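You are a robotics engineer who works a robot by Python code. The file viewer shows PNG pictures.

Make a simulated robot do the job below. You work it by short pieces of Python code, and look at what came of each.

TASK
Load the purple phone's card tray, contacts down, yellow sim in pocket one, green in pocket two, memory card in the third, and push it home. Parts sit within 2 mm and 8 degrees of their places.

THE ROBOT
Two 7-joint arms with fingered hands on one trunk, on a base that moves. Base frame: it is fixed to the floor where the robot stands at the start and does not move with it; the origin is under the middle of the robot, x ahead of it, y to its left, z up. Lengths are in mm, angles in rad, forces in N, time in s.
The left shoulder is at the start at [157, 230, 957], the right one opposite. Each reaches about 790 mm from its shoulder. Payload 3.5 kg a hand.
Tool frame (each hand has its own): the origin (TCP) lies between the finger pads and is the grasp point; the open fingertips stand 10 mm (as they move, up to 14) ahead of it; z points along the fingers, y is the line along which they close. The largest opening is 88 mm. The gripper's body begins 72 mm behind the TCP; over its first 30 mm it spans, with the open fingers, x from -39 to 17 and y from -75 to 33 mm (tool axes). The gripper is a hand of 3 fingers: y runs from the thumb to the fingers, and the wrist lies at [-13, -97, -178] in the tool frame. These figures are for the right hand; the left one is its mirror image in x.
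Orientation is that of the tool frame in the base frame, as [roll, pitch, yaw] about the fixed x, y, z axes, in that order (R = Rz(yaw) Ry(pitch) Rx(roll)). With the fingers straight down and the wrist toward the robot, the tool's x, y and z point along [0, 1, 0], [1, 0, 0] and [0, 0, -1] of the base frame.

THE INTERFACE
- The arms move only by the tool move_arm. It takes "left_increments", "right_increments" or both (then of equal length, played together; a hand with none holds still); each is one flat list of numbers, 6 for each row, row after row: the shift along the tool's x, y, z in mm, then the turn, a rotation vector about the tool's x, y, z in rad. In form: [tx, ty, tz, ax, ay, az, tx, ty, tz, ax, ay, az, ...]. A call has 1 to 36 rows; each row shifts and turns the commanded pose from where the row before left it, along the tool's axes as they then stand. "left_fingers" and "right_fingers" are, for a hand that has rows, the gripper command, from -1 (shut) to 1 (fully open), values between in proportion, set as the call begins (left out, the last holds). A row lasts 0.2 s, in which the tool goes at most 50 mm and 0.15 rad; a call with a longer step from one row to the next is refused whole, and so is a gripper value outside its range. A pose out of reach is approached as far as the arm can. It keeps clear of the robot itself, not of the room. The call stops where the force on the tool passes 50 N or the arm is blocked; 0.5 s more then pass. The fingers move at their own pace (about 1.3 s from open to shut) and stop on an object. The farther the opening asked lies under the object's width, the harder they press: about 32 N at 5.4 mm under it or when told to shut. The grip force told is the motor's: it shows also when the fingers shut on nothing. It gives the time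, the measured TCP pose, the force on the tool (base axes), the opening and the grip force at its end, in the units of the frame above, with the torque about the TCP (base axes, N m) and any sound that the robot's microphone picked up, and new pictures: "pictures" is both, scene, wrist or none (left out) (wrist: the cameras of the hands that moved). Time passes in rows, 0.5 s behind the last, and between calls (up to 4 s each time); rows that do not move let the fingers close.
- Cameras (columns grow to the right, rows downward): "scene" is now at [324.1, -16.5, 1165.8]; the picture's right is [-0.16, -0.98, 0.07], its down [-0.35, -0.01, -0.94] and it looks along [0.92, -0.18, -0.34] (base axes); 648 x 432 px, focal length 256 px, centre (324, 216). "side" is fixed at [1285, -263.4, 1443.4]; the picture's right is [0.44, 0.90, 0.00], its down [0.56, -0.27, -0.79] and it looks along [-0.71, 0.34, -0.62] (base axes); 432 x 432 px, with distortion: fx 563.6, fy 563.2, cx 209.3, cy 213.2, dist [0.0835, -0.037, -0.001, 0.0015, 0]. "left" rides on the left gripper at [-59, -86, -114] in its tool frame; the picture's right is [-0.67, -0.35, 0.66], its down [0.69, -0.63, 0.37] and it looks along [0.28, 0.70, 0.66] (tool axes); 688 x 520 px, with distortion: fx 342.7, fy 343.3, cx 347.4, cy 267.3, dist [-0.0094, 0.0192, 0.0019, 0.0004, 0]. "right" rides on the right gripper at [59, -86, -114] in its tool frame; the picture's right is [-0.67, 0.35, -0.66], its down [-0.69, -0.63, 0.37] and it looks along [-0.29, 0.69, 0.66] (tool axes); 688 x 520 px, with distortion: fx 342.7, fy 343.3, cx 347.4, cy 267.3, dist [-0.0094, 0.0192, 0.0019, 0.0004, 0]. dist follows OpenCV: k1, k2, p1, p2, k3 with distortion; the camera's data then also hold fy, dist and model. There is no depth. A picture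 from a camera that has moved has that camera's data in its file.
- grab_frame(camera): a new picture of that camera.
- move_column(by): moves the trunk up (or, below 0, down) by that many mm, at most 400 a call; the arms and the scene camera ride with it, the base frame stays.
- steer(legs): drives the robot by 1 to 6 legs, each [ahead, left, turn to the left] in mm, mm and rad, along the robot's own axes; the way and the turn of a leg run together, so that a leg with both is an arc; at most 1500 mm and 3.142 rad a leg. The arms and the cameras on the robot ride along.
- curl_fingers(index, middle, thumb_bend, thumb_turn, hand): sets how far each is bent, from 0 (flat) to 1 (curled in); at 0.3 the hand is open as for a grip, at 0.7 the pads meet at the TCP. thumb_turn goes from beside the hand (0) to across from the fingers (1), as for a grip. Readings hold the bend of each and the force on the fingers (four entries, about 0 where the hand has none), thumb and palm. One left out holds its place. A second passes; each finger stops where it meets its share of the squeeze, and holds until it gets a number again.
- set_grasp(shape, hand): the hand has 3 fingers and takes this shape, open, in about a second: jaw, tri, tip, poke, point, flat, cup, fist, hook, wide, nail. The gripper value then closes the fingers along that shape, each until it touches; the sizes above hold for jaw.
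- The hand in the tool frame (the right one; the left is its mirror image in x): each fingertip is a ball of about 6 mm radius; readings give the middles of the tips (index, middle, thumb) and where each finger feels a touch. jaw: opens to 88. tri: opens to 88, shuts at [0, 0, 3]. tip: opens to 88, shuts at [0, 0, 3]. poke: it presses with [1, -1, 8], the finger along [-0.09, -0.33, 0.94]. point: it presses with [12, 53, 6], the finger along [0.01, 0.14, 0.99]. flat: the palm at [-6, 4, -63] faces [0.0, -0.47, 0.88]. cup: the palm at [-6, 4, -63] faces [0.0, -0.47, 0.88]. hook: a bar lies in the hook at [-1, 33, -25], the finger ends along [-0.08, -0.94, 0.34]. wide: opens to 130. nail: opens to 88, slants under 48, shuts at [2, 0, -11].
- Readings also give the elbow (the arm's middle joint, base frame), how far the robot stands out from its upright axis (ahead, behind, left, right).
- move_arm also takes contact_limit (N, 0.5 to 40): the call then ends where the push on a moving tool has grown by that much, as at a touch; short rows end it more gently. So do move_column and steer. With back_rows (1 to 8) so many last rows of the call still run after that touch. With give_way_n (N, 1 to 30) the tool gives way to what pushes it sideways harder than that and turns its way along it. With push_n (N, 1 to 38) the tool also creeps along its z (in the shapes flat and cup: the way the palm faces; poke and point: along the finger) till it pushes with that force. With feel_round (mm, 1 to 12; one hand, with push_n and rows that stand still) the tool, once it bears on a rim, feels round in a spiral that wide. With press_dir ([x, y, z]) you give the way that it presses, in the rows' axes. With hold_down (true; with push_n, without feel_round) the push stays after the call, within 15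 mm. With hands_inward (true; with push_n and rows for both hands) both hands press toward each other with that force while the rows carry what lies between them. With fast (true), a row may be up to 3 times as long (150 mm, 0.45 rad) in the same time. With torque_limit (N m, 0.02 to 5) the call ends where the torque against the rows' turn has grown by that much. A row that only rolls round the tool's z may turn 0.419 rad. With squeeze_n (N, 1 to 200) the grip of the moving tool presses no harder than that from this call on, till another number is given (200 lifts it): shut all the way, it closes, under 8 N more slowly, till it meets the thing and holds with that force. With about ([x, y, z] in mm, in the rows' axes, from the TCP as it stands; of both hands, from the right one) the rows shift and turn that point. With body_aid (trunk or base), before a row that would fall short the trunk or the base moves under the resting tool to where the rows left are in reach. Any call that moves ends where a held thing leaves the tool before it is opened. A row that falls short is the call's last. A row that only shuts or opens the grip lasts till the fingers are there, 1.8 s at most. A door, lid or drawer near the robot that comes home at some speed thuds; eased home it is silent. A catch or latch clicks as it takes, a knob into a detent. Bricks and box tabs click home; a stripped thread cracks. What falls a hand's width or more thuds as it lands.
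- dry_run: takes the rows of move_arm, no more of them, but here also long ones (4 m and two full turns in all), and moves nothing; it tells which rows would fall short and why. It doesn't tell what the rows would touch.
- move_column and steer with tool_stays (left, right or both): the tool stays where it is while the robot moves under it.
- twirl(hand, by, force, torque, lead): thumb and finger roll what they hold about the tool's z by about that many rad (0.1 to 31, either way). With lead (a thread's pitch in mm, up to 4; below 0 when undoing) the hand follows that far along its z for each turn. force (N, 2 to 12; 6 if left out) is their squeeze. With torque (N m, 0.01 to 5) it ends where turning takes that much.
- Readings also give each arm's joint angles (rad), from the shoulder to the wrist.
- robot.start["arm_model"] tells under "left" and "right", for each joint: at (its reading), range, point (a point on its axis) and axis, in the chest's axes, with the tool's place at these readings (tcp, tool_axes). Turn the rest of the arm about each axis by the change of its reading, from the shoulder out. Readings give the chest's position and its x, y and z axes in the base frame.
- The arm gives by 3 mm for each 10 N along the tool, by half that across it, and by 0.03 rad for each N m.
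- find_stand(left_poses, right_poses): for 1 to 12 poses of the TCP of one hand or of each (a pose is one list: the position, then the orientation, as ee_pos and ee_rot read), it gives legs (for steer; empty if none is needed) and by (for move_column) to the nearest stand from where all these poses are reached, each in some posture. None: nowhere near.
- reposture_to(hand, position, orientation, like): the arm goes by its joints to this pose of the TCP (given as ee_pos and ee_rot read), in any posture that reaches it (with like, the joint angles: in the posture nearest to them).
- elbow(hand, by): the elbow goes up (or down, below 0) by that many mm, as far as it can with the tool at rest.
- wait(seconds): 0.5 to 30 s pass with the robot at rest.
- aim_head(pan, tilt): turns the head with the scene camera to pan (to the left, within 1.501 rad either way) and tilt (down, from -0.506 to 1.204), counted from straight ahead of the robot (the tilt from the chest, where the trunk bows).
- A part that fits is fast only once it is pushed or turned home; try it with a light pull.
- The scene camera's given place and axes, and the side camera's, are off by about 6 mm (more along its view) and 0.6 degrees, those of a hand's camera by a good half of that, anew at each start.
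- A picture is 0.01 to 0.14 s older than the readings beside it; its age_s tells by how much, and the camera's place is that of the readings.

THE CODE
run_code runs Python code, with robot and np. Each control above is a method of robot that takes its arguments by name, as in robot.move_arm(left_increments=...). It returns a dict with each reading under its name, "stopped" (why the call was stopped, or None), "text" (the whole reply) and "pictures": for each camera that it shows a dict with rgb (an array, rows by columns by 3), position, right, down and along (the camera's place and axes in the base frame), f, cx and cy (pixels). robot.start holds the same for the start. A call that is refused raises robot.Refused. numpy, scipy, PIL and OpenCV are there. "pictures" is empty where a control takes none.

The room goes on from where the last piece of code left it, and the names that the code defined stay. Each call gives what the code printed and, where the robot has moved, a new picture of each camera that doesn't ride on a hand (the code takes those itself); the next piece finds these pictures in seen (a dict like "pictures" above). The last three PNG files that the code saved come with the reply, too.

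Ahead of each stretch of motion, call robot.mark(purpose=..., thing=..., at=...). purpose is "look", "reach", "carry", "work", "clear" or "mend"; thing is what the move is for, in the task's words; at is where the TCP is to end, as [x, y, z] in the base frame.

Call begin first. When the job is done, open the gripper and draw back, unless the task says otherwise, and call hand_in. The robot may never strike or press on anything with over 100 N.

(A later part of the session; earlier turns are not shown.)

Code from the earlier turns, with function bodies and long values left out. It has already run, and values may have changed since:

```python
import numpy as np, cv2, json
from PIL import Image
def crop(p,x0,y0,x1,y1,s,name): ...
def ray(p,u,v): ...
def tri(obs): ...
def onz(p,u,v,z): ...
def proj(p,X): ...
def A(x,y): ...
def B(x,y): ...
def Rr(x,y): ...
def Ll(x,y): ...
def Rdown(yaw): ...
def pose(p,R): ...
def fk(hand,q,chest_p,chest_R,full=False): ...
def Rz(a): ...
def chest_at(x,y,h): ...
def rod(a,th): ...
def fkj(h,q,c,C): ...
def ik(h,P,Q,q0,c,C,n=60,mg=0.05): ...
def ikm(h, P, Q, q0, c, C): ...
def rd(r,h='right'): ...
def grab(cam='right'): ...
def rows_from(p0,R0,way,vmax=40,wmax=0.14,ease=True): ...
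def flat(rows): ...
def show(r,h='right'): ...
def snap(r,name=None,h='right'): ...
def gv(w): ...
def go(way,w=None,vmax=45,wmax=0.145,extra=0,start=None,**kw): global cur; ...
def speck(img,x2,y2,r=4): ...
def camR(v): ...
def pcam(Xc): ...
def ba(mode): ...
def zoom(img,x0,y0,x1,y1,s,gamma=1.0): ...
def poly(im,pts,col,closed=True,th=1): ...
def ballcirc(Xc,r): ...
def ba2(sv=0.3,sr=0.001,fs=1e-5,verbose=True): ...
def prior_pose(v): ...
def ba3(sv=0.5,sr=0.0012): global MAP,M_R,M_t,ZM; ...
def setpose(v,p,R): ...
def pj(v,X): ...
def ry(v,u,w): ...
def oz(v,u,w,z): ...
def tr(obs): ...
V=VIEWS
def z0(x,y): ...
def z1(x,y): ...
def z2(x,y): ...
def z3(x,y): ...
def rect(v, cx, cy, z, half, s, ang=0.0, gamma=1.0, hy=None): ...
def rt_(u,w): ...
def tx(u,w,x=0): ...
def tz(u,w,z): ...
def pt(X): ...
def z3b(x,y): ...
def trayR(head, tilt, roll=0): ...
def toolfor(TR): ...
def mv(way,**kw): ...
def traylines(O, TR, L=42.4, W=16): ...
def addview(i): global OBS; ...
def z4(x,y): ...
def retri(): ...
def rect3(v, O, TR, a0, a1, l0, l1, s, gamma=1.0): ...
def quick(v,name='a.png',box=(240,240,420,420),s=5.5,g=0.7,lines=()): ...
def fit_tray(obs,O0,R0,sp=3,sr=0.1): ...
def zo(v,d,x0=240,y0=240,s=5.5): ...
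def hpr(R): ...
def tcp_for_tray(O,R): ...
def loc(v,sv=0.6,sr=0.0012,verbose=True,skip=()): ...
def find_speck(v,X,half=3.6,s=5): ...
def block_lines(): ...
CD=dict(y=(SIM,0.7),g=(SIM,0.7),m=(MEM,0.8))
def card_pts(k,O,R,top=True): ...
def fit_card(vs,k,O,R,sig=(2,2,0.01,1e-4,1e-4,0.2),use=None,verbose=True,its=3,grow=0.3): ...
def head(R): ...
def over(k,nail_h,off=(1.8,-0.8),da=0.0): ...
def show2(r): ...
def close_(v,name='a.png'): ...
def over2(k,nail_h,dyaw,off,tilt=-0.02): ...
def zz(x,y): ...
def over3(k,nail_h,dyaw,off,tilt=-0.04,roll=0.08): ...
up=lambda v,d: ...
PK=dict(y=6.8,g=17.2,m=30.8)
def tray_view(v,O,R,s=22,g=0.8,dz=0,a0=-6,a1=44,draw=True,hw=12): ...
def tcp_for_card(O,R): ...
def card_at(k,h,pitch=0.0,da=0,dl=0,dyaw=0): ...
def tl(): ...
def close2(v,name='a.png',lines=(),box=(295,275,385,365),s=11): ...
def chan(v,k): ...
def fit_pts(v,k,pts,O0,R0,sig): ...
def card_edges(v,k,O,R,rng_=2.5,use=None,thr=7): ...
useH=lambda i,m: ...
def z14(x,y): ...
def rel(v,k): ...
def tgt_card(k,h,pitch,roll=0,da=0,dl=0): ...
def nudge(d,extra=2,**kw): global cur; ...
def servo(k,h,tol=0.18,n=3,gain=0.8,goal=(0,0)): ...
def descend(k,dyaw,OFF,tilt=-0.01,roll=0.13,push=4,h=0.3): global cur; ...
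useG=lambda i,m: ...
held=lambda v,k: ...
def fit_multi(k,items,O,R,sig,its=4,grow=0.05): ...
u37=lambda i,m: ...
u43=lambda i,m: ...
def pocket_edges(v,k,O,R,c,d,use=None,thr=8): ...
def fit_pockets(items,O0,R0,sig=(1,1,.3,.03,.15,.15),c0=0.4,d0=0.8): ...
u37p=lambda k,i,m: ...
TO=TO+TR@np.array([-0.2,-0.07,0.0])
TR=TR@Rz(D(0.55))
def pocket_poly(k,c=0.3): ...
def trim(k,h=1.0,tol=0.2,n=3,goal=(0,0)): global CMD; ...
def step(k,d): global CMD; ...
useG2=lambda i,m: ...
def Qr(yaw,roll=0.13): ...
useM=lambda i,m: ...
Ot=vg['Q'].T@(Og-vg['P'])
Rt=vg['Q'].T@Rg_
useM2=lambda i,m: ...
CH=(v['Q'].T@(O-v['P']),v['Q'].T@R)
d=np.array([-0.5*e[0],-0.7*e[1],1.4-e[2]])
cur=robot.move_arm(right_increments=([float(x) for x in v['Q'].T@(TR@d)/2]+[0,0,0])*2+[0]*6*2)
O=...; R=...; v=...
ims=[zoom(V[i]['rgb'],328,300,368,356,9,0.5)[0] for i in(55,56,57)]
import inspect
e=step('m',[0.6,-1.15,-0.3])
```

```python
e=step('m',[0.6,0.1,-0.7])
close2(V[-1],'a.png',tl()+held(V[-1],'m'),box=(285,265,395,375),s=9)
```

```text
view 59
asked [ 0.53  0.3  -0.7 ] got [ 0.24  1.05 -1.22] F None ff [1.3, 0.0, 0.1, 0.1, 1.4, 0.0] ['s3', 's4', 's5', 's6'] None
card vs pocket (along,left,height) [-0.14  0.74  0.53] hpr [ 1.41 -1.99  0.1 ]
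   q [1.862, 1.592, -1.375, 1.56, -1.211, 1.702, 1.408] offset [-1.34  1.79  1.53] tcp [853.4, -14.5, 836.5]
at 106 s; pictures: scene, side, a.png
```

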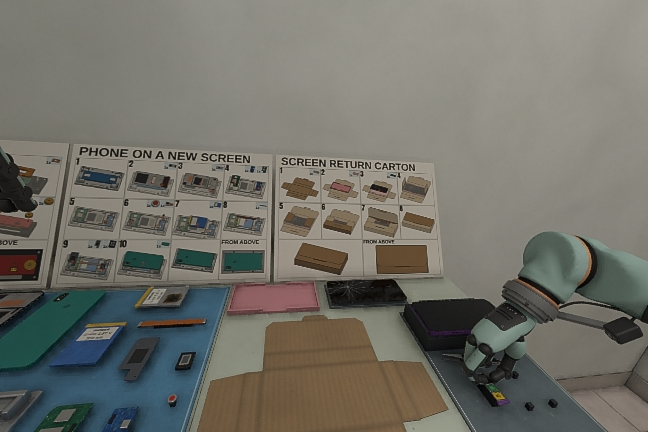

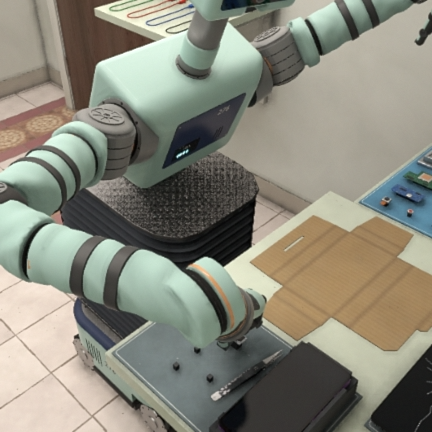

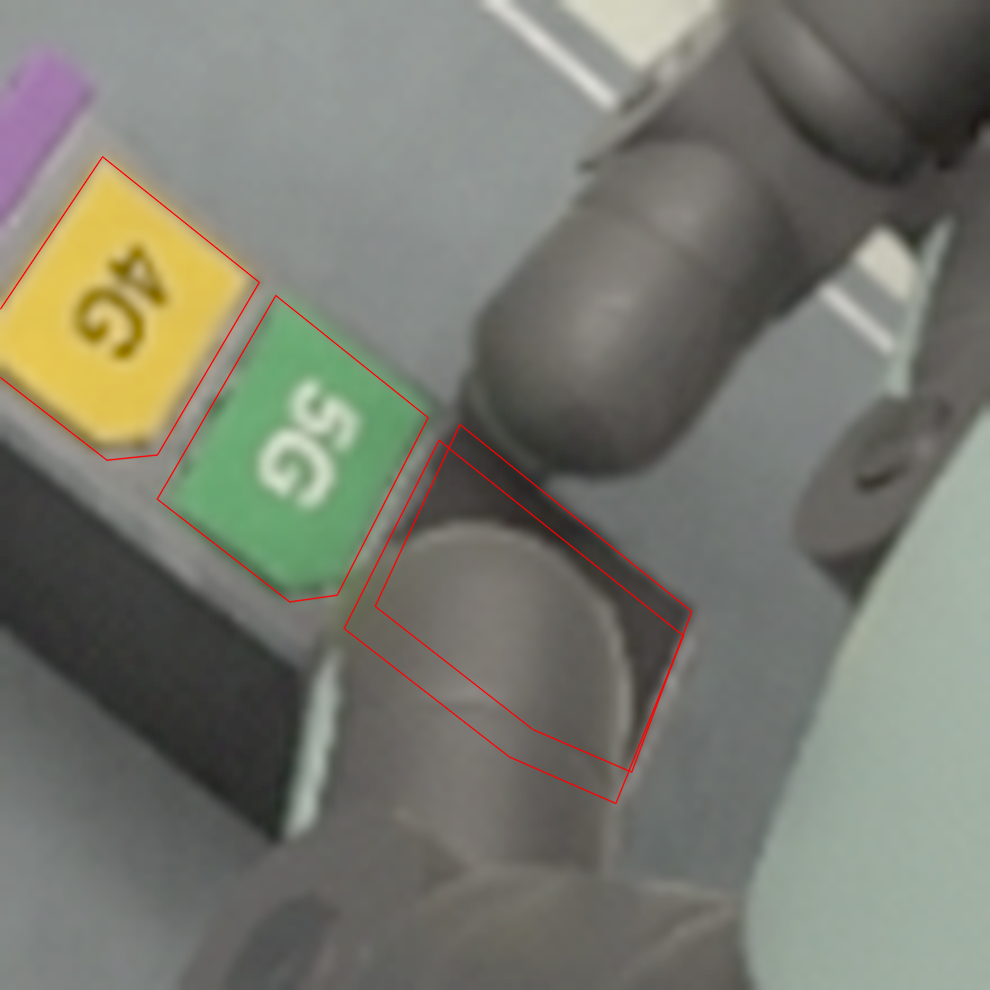

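```python
e=step('m',[0.0,-0.6,0.15])
close2(V[-1],'a.png',tl()+held(V[-1],'m'),box=(285,265,395,375),s=9)
```

```text
view 60
asked [ 0.21 -0.56  0.15] got [ 0.27 -0.32  0.27] F None ff [1.4, 0.1, 0.0, 0.1, 1.3, 0.0] ['s3', 's4', 's5', 's6'] None
card vs pocket (along,left,height) [-0.    0.34  0.8 ] hpr [ 1.41 -1.99  0.1 ]
   q [1.862, 1.592, -1.375, 1.559, -1.211, 1.705, 1.407] offset [-1.2   1.99  1.65] tcp [853.7, -14.8, 836.7]
at 107 s; pictures: scene, side, a.png
```

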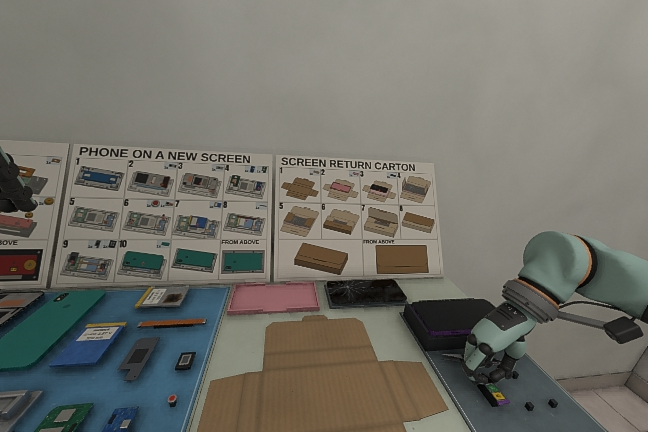

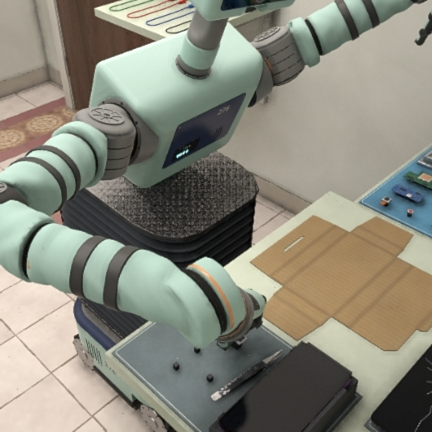

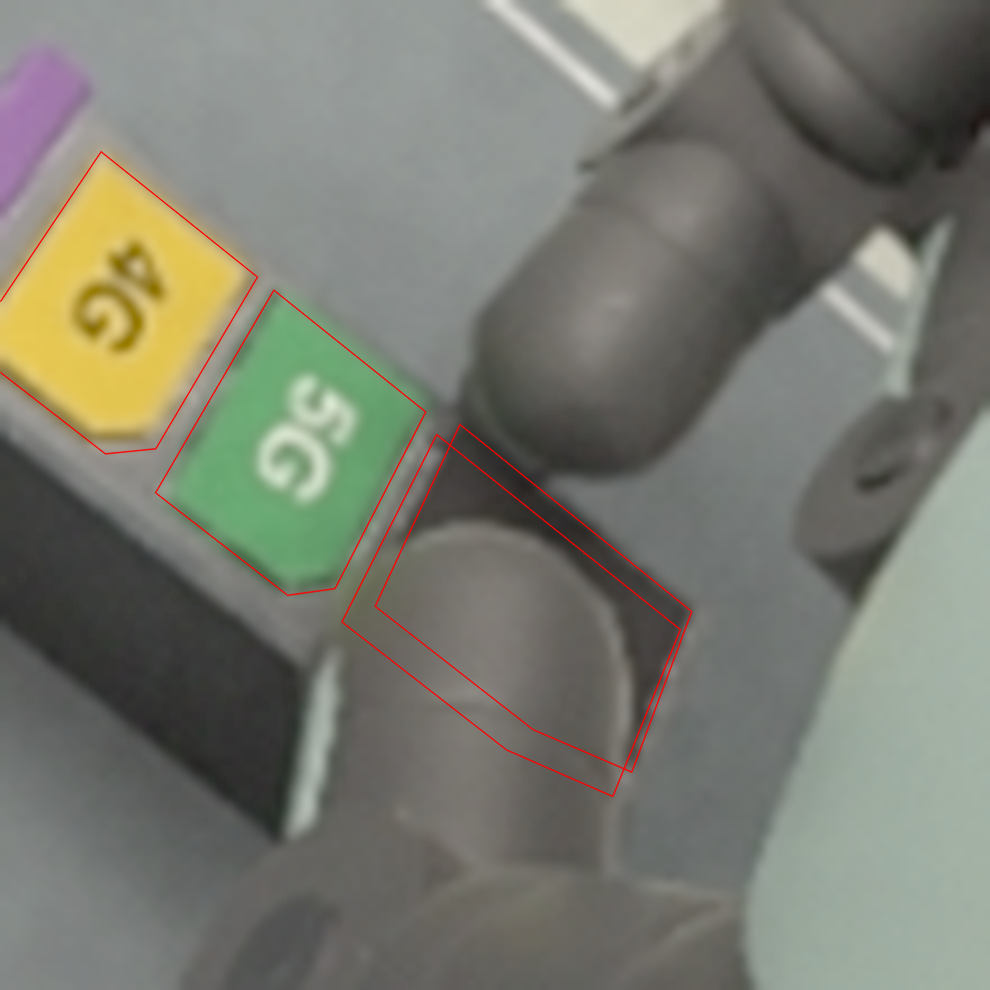

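```python
e=step('m',[0.0,-0.42,0.0])
close2(V[-1],'a.png',tl()+held(V[-1],'m'),box=(285,265,395,375),s=9)
```

```text
view 61
asked [ 0.15 -0.39  0.  ] got [ 1.32 -0.1   0.3 ] F None ff [1.4, 0.1, 0.1, 0.0, 1.3, 0.1] ['s3', 's4', 's5', 's6'] None
card vs pocket (along,left,height) [ 1.2 -0.2  1.1] hpr [ 1.4  -2.01  0.06]
   q [1.864, 1.588, -1.375, 1.552, -1.213, 1.709, 1.403] offset [0.   1.87 1.95] tcp [854.4, -14.5, 837.2]
at 107 s; pictures: scene, side, a.png
```

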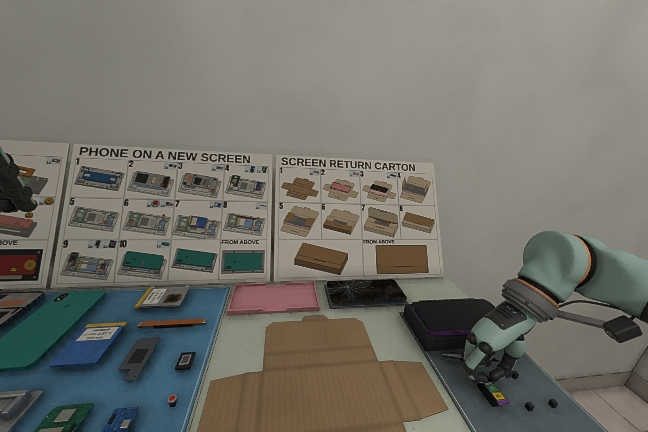

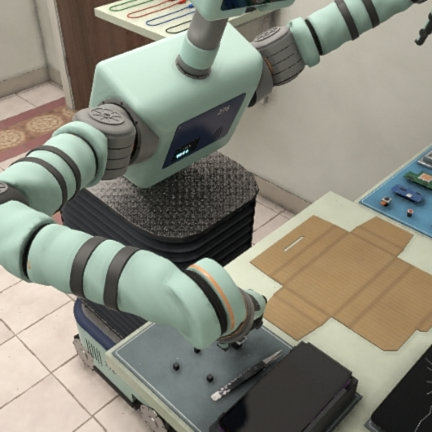

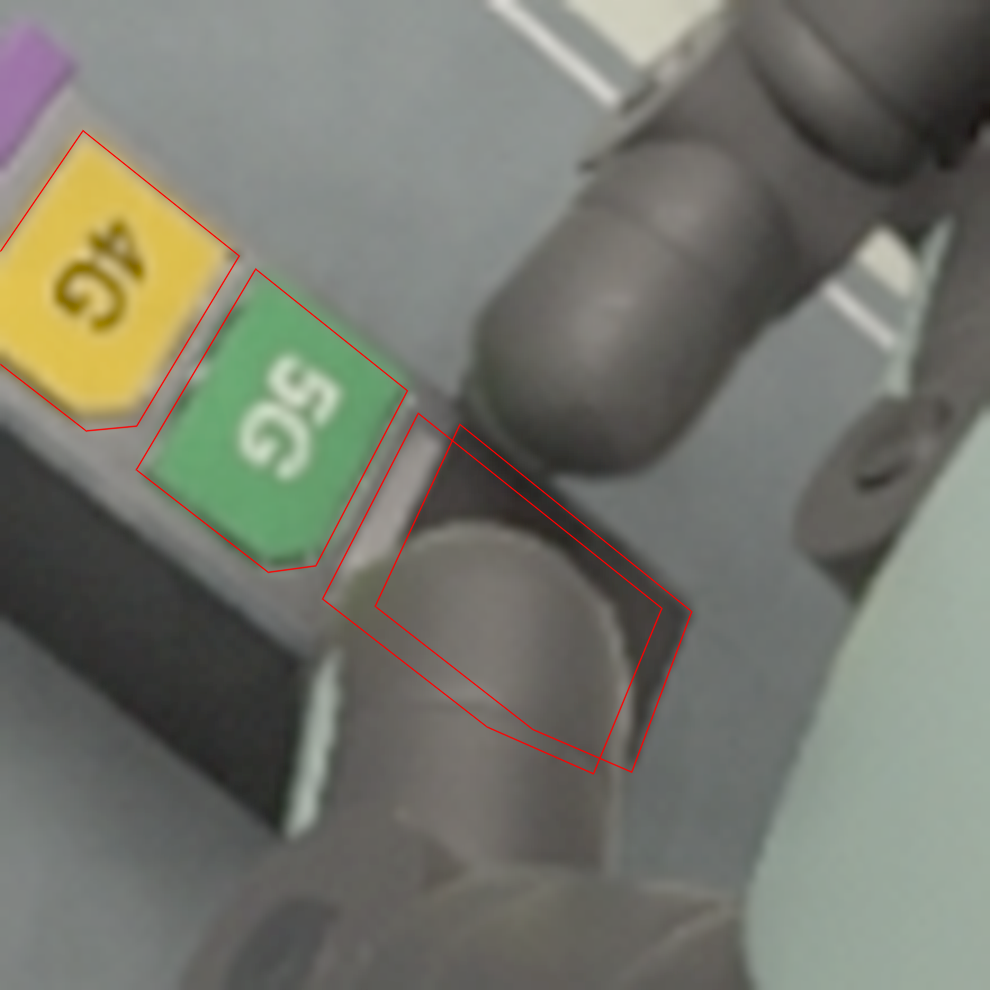

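```python
e=step('m',[-0.8,0.05,-0.2])
close2(V[-1],'a.png',tl()+held(V[-1],'m'),box=(285,265,395,375),s=9)
```

```text
view 62
asked [-0.77 -0.23 -0.2 ] got [-0.8  -0.42  0.31] F None ff [1.4, 0.0, 0.0, 0.1, 1.4, 0.1] ['s3', 's4', 's5', 's6'] None
card vs pocket (along,left,height) [ 0.3  -0.32  1.42] hpr [ 1.42 -1.98  0.12]
   q [1.864, 1.592, -1.375, 1.555, -1.213, 1.709, 1.405] offset [-0.1   1.7   2.47] tcp [854.0, -15.1, 837.5]
at 108 s; pictures: scene, side, a.png
```

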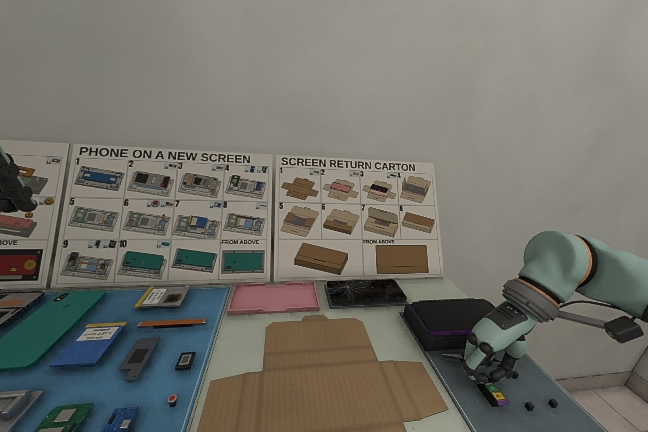

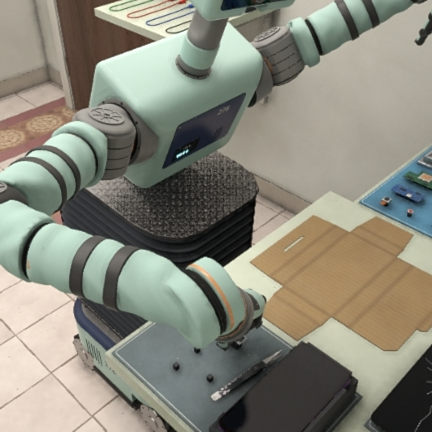

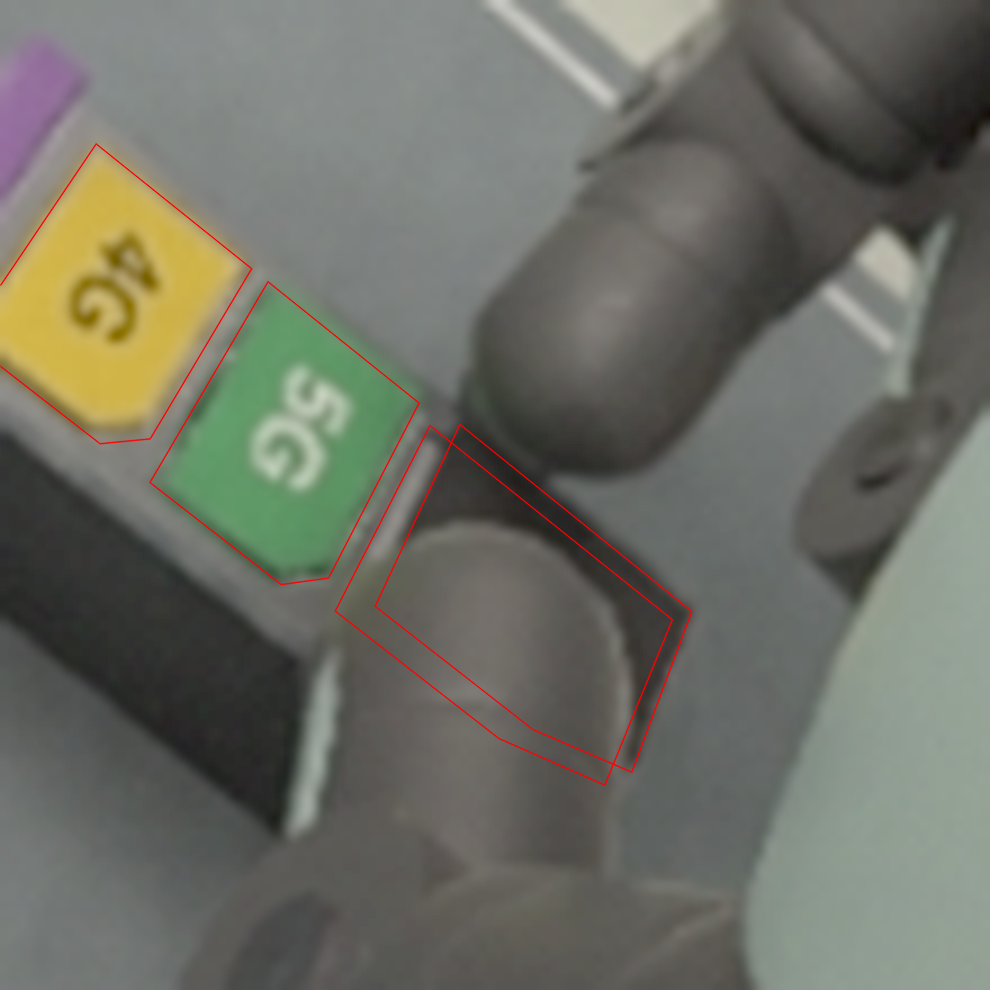

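```python
e=step('m',[-0.1,0.1,-0.5])
close2(V[-1],'a.png',tl()+held(V[-1],'m'),box=(285,265,395,375),s=9)
```

```text
view 63
asked [-0.13  0.06 -0.5 ] got [ 0.3  -0.35 -0.65] F None ff [1.4, 0.0, 0.1, 0.1, 1.5, 0.0] ['s3', 's4', 's5', 's6'] None
card vs pocket (along,left,height) [ 0.46 -0.75  0.77] hpr [ 1.42 -1.98  0.12]
   q [1.862, 1.592, -1.375, 1.555, -1.213, 1.709, 1.401] offset [0.16 1.17 2.32] tcp [853.7, -14.6, 837.0]
at 108 s; pictures: scene, side, a.png
```

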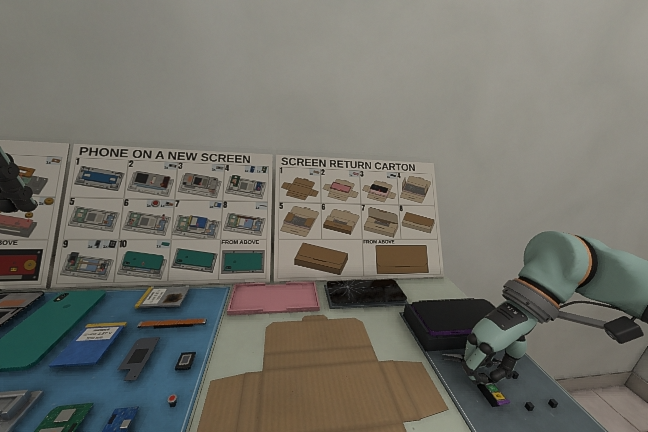

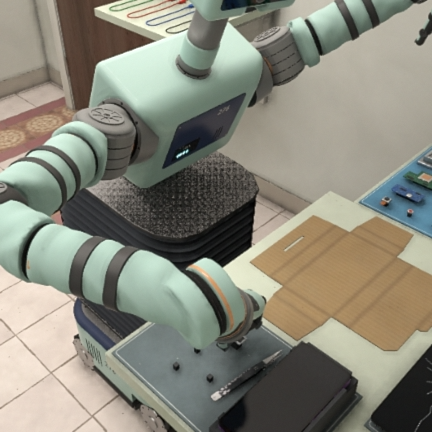

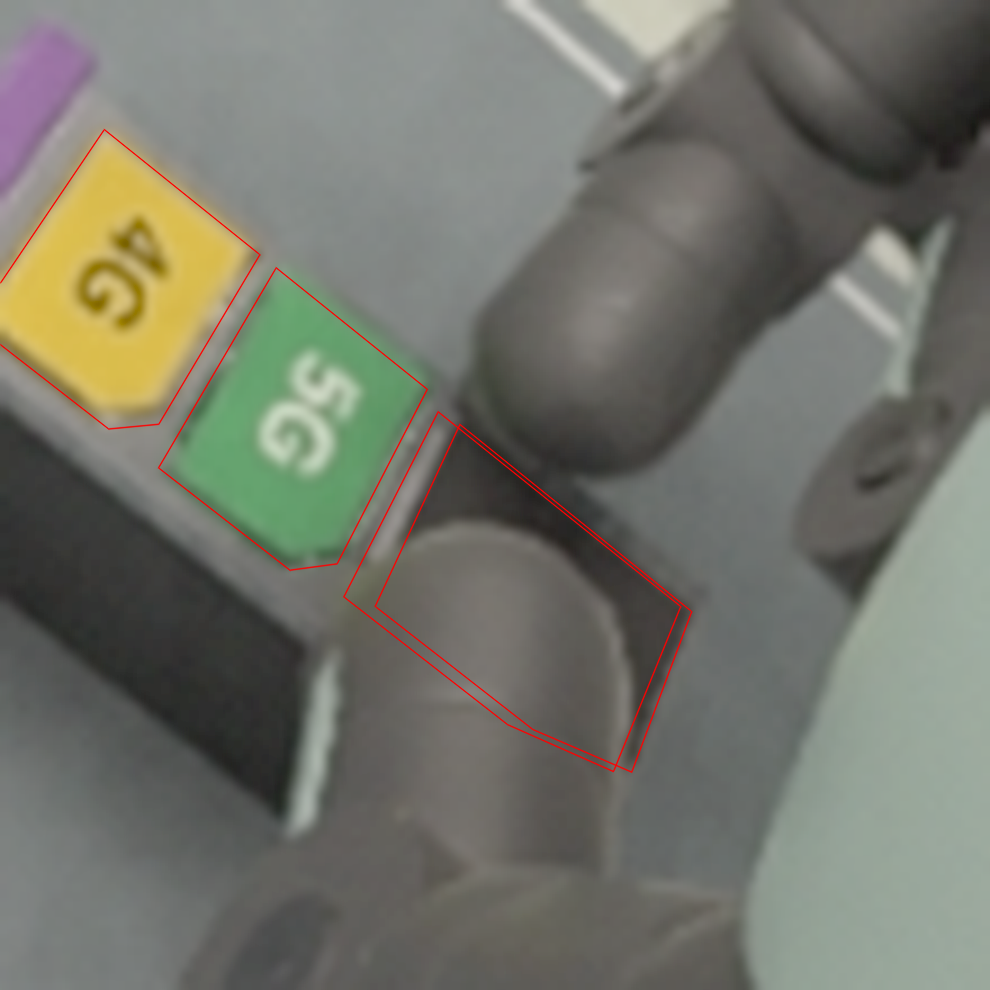

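```python
e=step('m',[-0.35,0.5,0.05])
close2(V[-1],'a.png',tl()+held(V[-1],'m'),box=(285,265,395,375),s=9)
```

```text
view 64
asked [-0.5   0.35  0.05] got [-0.72 -0.53  0.24] F None ff [1.4, 0.0, 0.0, 0.0, 1.4, 0.0] ['s3', 's4', 's5', 's6'] None
card vs pocket (along,left,height) [-0.4  -1.01  1.01] hpr [ 1.42 -1.97  0.17]
   q [1.862, 1.595, -1.374, 1.559, -1.211, 1.707, 1.403] offset [-0.35  0.41  2.51] tcp [853.2, -16.3, 836.1]
at 109 s; pictures: scene, side, a.png
```

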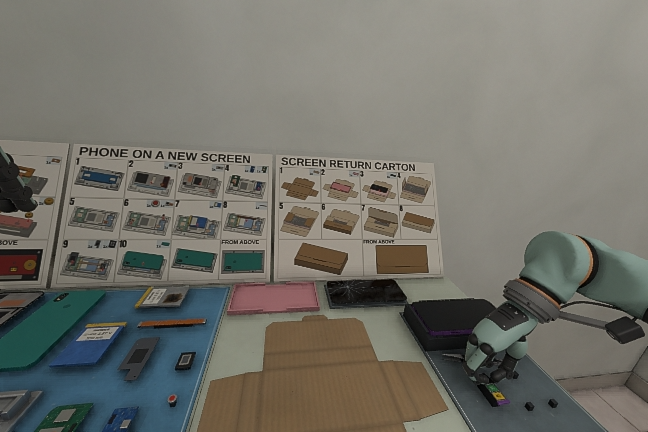

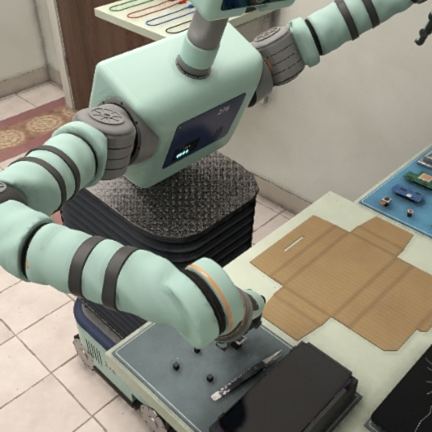

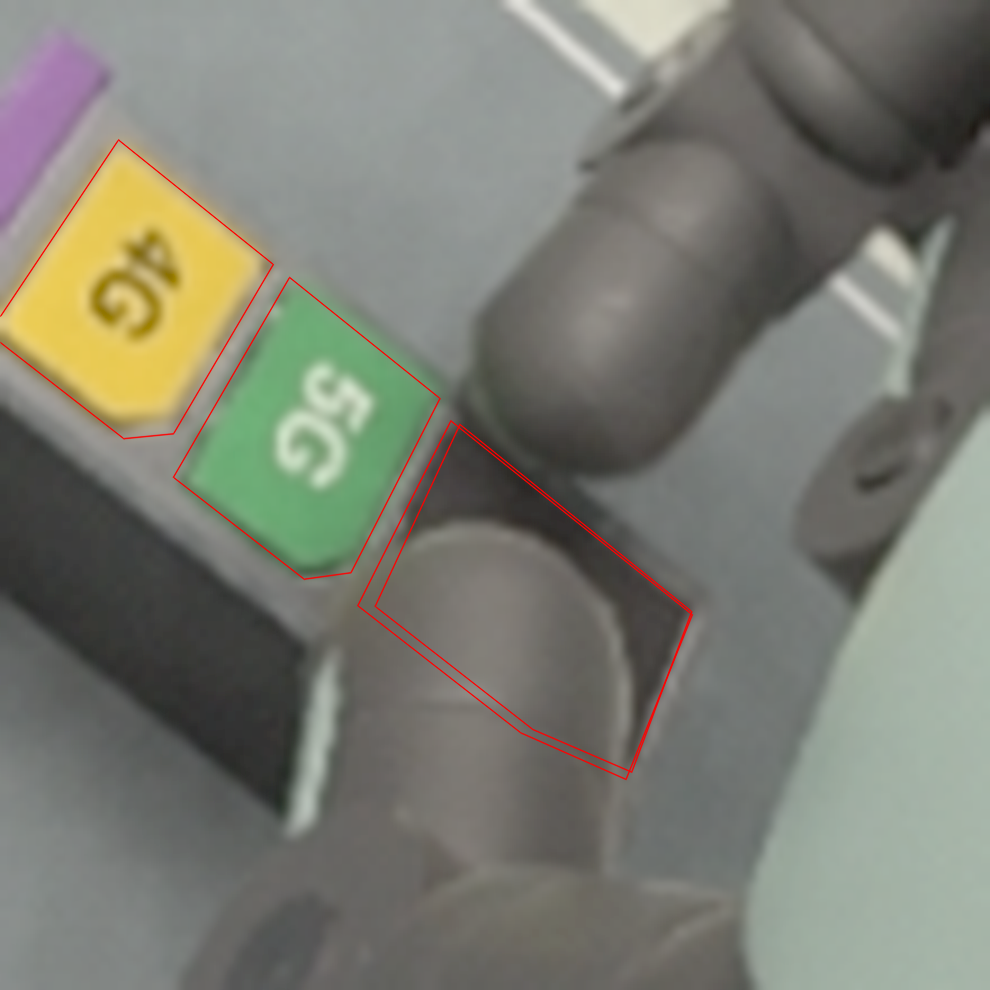

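```python
e=step('m',[0.3,0.65,-0.15])
close2(V[-1],'a.png',tl()+held(V[-1],'m'),box=(285,265,395,375),s=9)
```

```text
view 65
asked [ 0.06  0.71 -0.15] got [ 0.06  1.13 -0.56] F None ff [1.5, 0.0, 0.0, 0.0, 1.4, 0.0] ['s3', 's4', 's5', 's6'] None
card vs pocket (along,left,height) [0.05 0.04 0.45] hpr [ 1.43 -2.01  0.09]
   q [1.861, 1.592, -1.374, 1.559, -1.211, 1.705, 1.405] offset [-0.2   0.81  2.1 ] tcp [852.7, -14.3, 836.4]
at 109 s; pictures: scene, side, a.png
```

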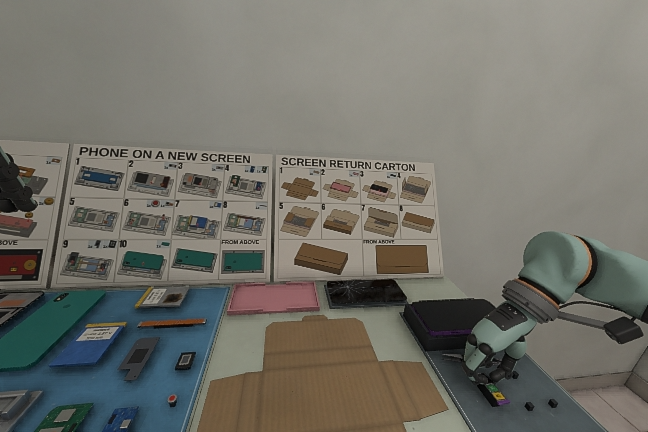

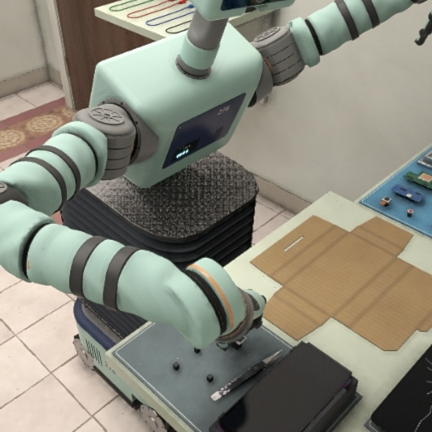

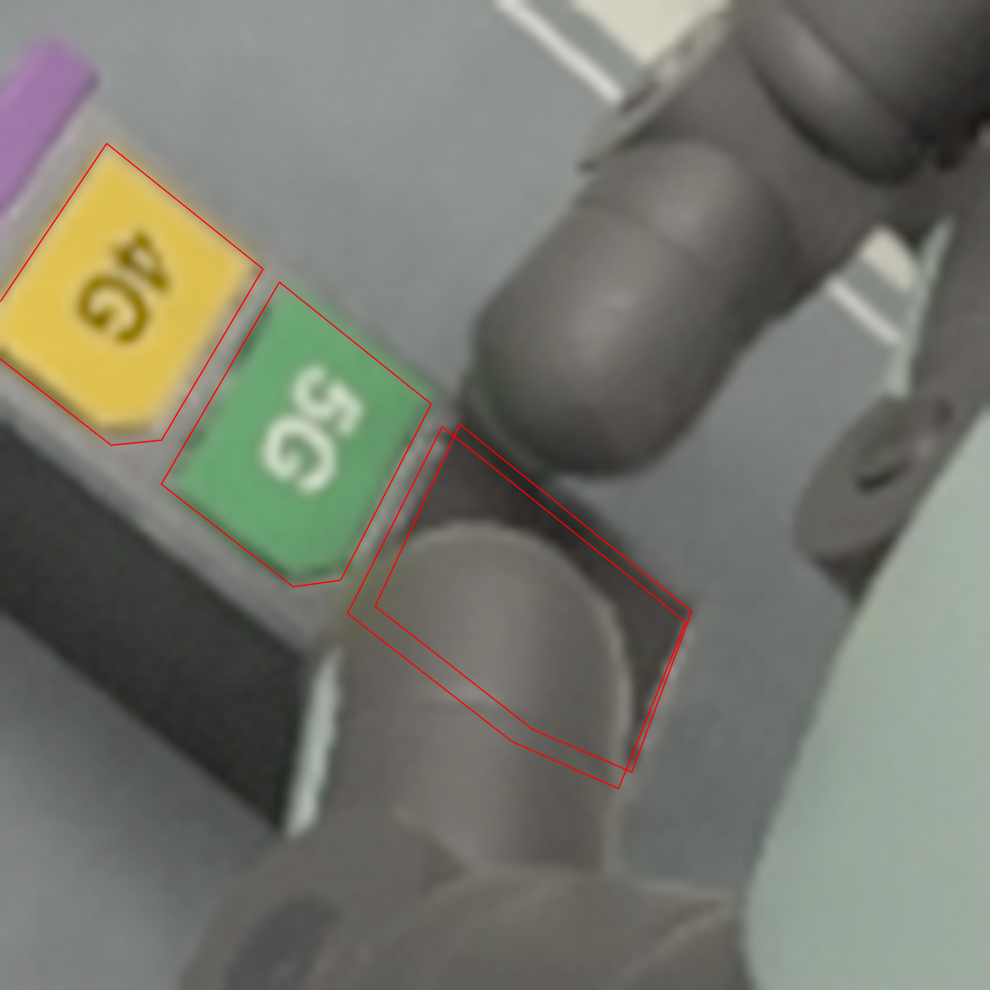

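```python
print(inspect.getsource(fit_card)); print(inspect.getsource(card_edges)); print(useG2,u43,useM2)
for i in range(57,66):
    v=V[i]
    O,R=fit_multi('y',[(v,u43)],TO+TR@np.array([PK['y']-0.27,0.26,0]),TR,[1,1,0.01,0.001,0.001,0.05])
print(cur['text'])
```

```text
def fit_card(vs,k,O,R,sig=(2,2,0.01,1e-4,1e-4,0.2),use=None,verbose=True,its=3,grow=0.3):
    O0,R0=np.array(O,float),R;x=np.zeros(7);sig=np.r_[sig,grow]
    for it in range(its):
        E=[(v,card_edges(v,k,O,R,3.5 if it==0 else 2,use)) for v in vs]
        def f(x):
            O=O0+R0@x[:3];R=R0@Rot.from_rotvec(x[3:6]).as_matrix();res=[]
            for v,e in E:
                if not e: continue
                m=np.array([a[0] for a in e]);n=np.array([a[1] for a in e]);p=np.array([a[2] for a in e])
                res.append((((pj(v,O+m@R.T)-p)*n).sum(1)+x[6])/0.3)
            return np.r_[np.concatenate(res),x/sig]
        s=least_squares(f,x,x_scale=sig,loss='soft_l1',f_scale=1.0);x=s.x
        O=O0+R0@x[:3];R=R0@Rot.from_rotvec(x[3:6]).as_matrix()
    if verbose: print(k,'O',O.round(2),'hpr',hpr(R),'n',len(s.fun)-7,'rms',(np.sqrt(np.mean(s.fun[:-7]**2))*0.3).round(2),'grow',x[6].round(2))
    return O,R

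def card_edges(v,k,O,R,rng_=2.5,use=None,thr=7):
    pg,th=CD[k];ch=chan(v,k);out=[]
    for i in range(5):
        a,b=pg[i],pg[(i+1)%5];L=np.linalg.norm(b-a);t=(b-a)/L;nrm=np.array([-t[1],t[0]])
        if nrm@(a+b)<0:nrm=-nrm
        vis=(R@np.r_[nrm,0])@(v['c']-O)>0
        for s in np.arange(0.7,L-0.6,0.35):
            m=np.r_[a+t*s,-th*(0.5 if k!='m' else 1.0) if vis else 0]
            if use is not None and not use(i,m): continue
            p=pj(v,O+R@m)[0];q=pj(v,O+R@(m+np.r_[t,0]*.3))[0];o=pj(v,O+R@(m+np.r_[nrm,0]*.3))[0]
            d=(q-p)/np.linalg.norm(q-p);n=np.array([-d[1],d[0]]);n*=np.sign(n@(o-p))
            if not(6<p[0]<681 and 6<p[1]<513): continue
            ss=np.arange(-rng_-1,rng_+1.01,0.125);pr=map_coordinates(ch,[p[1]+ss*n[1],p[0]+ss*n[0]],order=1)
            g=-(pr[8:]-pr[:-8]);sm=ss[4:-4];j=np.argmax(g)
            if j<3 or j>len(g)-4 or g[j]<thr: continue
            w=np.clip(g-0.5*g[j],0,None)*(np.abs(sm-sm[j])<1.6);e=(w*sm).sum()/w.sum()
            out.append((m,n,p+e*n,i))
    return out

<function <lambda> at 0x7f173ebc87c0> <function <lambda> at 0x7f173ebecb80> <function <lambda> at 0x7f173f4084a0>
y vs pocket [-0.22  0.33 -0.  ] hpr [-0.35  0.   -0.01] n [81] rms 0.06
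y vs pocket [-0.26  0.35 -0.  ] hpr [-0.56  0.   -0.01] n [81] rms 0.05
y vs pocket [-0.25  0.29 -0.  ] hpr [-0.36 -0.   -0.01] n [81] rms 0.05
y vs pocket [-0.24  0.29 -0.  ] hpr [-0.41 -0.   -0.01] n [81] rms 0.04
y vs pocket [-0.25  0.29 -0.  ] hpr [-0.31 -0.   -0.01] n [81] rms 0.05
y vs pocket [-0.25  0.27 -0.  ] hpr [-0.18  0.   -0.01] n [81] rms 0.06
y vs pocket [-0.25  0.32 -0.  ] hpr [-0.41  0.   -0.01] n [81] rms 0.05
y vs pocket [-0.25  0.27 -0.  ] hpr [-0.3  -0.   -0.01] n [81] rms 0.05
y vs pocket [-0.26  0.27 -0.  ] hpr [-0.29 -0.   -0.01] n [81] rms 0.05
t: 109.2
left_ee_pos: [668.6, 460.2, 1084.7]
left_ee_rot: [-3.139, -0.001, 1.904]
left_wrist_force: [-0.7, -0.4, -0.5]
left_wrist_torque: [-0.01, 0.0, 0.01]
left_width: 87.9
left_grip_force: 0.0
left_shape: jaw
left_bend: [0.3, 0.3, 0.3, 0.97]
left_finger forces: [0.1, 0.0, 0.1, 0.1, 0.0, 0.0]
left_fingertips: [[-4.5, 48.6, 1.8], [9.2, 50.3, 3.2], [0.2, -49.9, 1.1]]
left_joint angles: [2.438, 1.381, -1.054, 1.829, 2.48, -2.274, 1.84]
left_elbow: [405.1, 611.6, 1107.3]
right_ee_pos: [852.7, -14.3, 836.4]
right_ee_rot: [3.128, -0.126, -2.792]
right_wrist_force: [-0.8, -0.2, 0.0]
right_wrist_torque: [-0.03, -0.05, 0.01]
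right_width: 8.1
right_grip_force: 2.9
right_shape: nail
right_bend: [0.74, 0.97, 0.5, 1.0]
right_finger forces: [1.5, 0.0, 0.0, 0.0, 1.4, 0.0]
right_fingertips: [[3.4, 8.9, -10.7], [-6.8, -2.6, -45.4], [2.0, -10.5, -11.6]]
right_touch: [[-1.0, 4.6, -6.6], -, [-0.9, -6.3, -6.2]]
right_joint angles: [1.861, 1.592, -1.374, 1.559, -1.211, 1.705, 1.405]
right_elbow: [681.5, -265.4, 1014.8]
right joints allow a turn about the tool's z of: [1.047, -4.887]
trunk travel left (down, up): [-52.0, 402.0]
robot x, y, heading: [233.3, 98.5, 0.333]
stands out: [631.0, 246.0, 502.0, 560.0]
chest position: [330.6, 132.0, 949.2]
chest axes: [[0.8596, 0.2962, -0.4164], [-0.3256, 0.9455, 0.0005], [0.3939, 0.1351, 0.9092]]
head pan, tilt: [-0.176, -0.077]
at 109 s; pictures: none, as the robot has not moved
```

```python
robot.mark(purpose="clear", thing="memory card", at=[853.0,-14.5,845])
cur=robot.move_arm(right_increments=[0]*6*3,right_fingers=gv(10.8));show(cur)
v=snap(cur);loc(v)
close2(V[-1],'a.png',tl(),box=(285,265,395,375),s=9)
close2(V[-1],'b.png',(),box=(285,265,395,375),s=9)
```

```text
t 110.2 stop None | pos [852.7 -14.4 836.4] yaw 109.9 z [-0.123 -0.03  -0.992] | F [-0.4, -0.6, 0.8] w 10.9 g 0.1
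   tips [[2.9, 12.3, -11.3], [-8.1, -3.1, -42.0], [1.9, -11.2, -12.0]] ff [0.1, 0.1, 0.0, 0.0, 0.1, 0.0] q [1.861, 1.592, -1.374, 1.559, -1.211, 1.705, 1.405]
    ["right joints allow a turn about the tool's z of: [1.047, -4.887]"]
view 66
loc ['s3', 's4', 's5', 's6'] d [-0.0928 -0.343   0.1956  0.      0.     -0.0002] res [ 0.05  0.01  0.02 -0.05 -0.05  0.02 -0.01  0.01] 
   P [853.22 -14.73 836.28] yaw 109.98 z [-0.1223 -0.0313 -0.992 ]
at 110 s; pictures: scene, side, a.png, b.png
```

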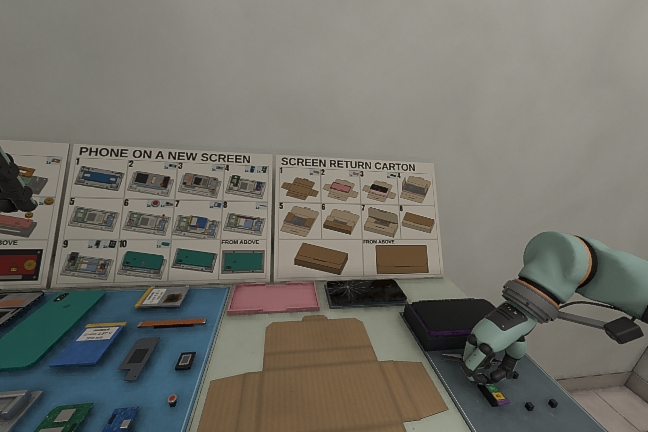

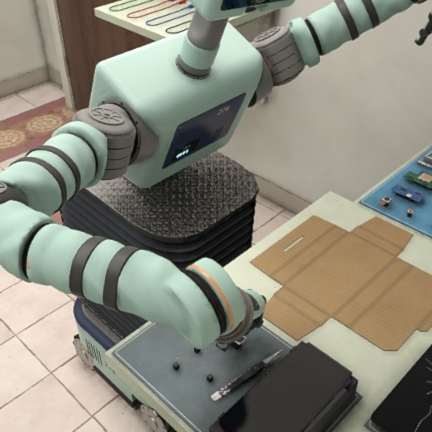

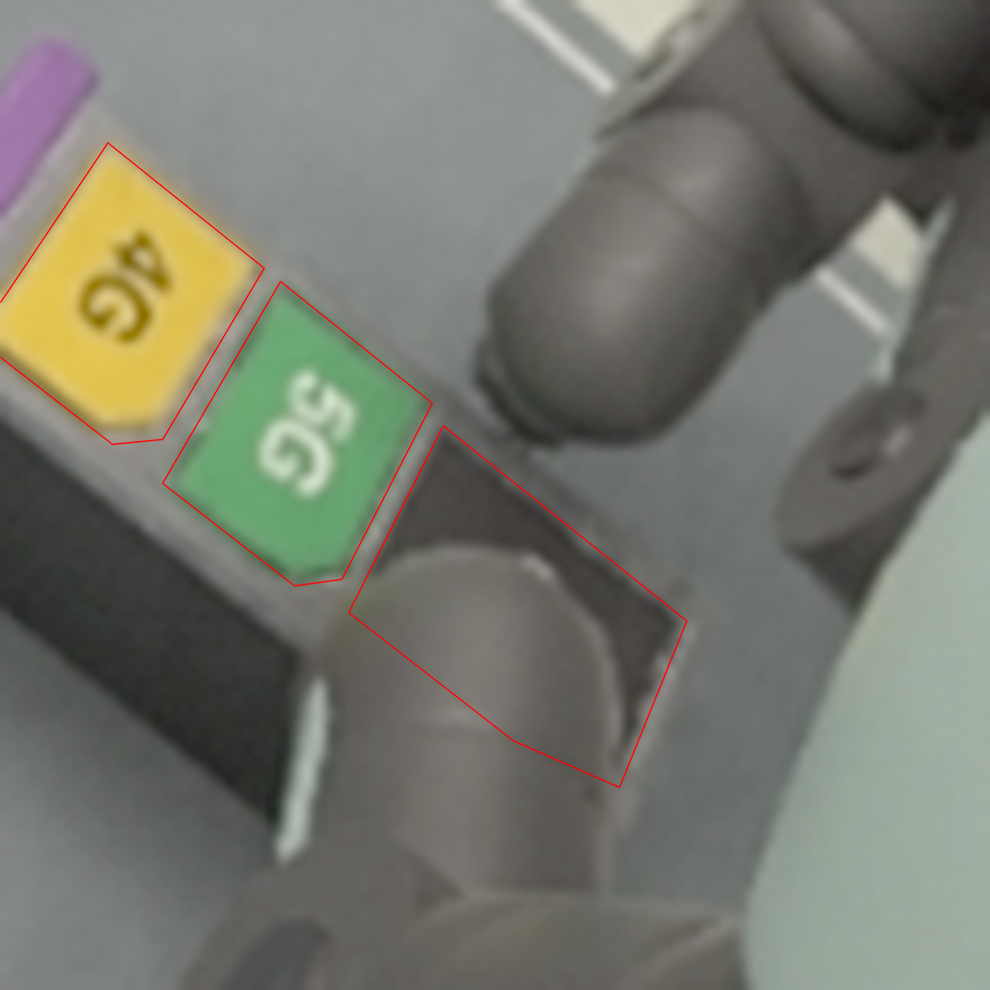

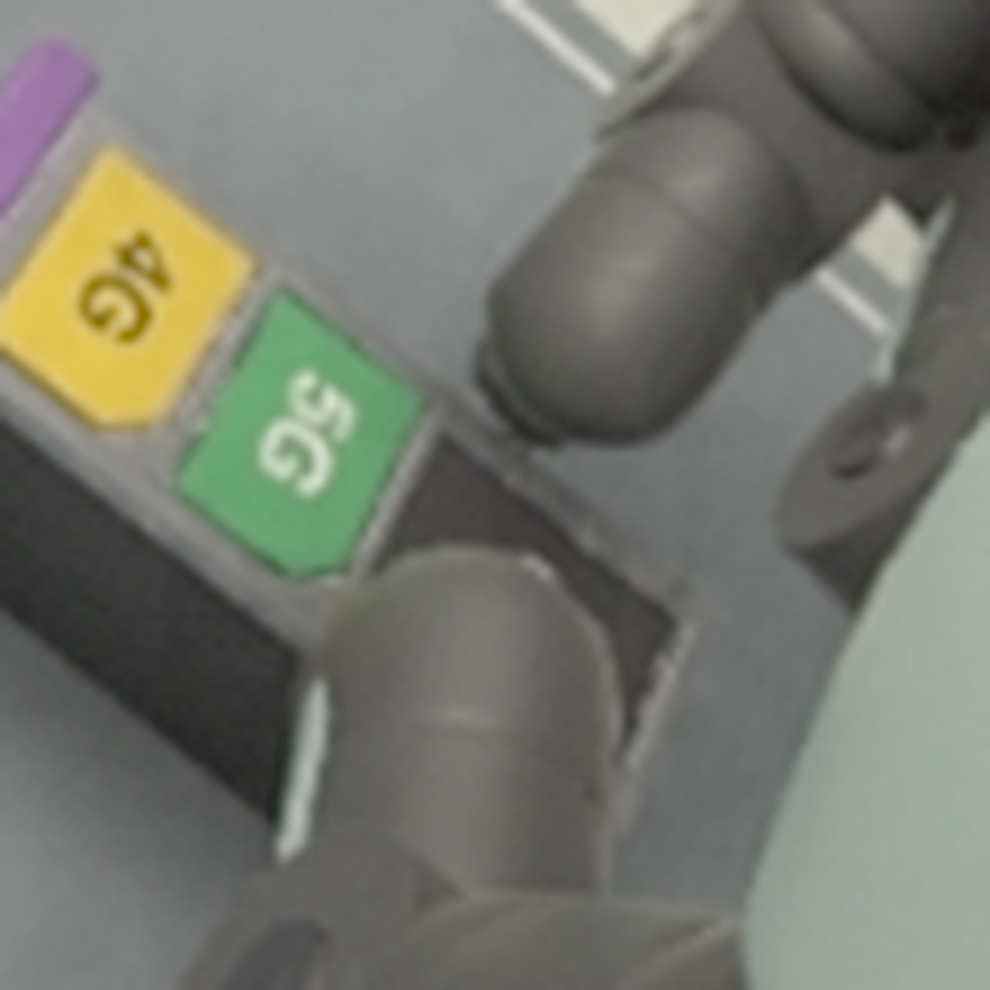

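```python
al=lambda i,m: True
for i in (64,65,66):
    v=V[i]
    O,R=fit_multi('y',[(v,u43)],TO+TR@np.array([PK['y']-0.27,0.26,0]),TR,[1,1,0.01,0.001,0.001,0.05])
    O,R=fit_multi('g',[(v,al)],TO+TR@np.array([PK['g'],0.,0]),TR,[1,1,0.01,0.001,0.001,0.05])
    O,R=fit_multi('g',[(v,al)],TO+TR@np.array([PK['g'],0.,0]),TR,[1,1,1,0.1,0.1,0.05])
a=tray_view(V[65],TO,TR,s=22,draw=False);b=tray_view(V[66],TO,TR,s=22,draw=False)
Image.fromarray(np.vstack([a,b])).save('a.png')
print(CD)
```

```text
y vs pocket [-0.25  0.27 -0.  ] hpr [-0.3  -0.   -0.01] n [81] rms 0.05
g vs pocket [0.14 0.46 0.  ] hpr [ 0.96 -0.01  0.09] n [101] rms 0.31
g vs pocket [ 0.26  0.73 -0.47] hpr [1.61 0.43 4.02] n [101] rms 0.12
y vs pocket [-0.26  0.27 -0.  ] hpr [-0.29 -0.   -0.01] n [81] rms 0.05
g vs pocket [0.12 0.48 0.  ] hpr [ 1.18 -0.01  0.09] n [101] rms 0.31
g vs pocket [ 0.26  0.8  -0.54] hpr [1.83 0.24 4.03] n [101] rms 0.11
y vs pocket [-0.26  0.27 -0.  ] hpr [-0.43  0.   -0.01] n [81] rms 0.05
g vs pocket [ 0.04  0.1  -0.  ] hpr [ 1.43  0.   -0.  ] n [101] rms 0.11
g vs pocket [ 0.33  0.84 -0.99] hpr [1.41 0.25 0.03] n [101] rms 0.11
{'y': (array([[-4.4 ,  6.15],
       [ 4.4 ,  6.15],
       [ 4.4 , -4.5 ],
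       [ 2.75, -6.15],
       [-4.4 , -6.15]]), 0.7), 'g': (array([[-4.4 ,  6.15],
       [ 4.4 ,  6.15],
       [ 4.4 , -4.5 ],
       [ 2.75, -6.15],
       [-4.4 , -6.15]]), 0.7), 'm': (array([[-7.5,  5.5],
       [ 7.5,  5.5],
       [ 7.5, -4. ],
       [ 2. , -5.5],
       [-7.5, -5.5]]), 0.8)}
at 110 s; pictures: a.png
```

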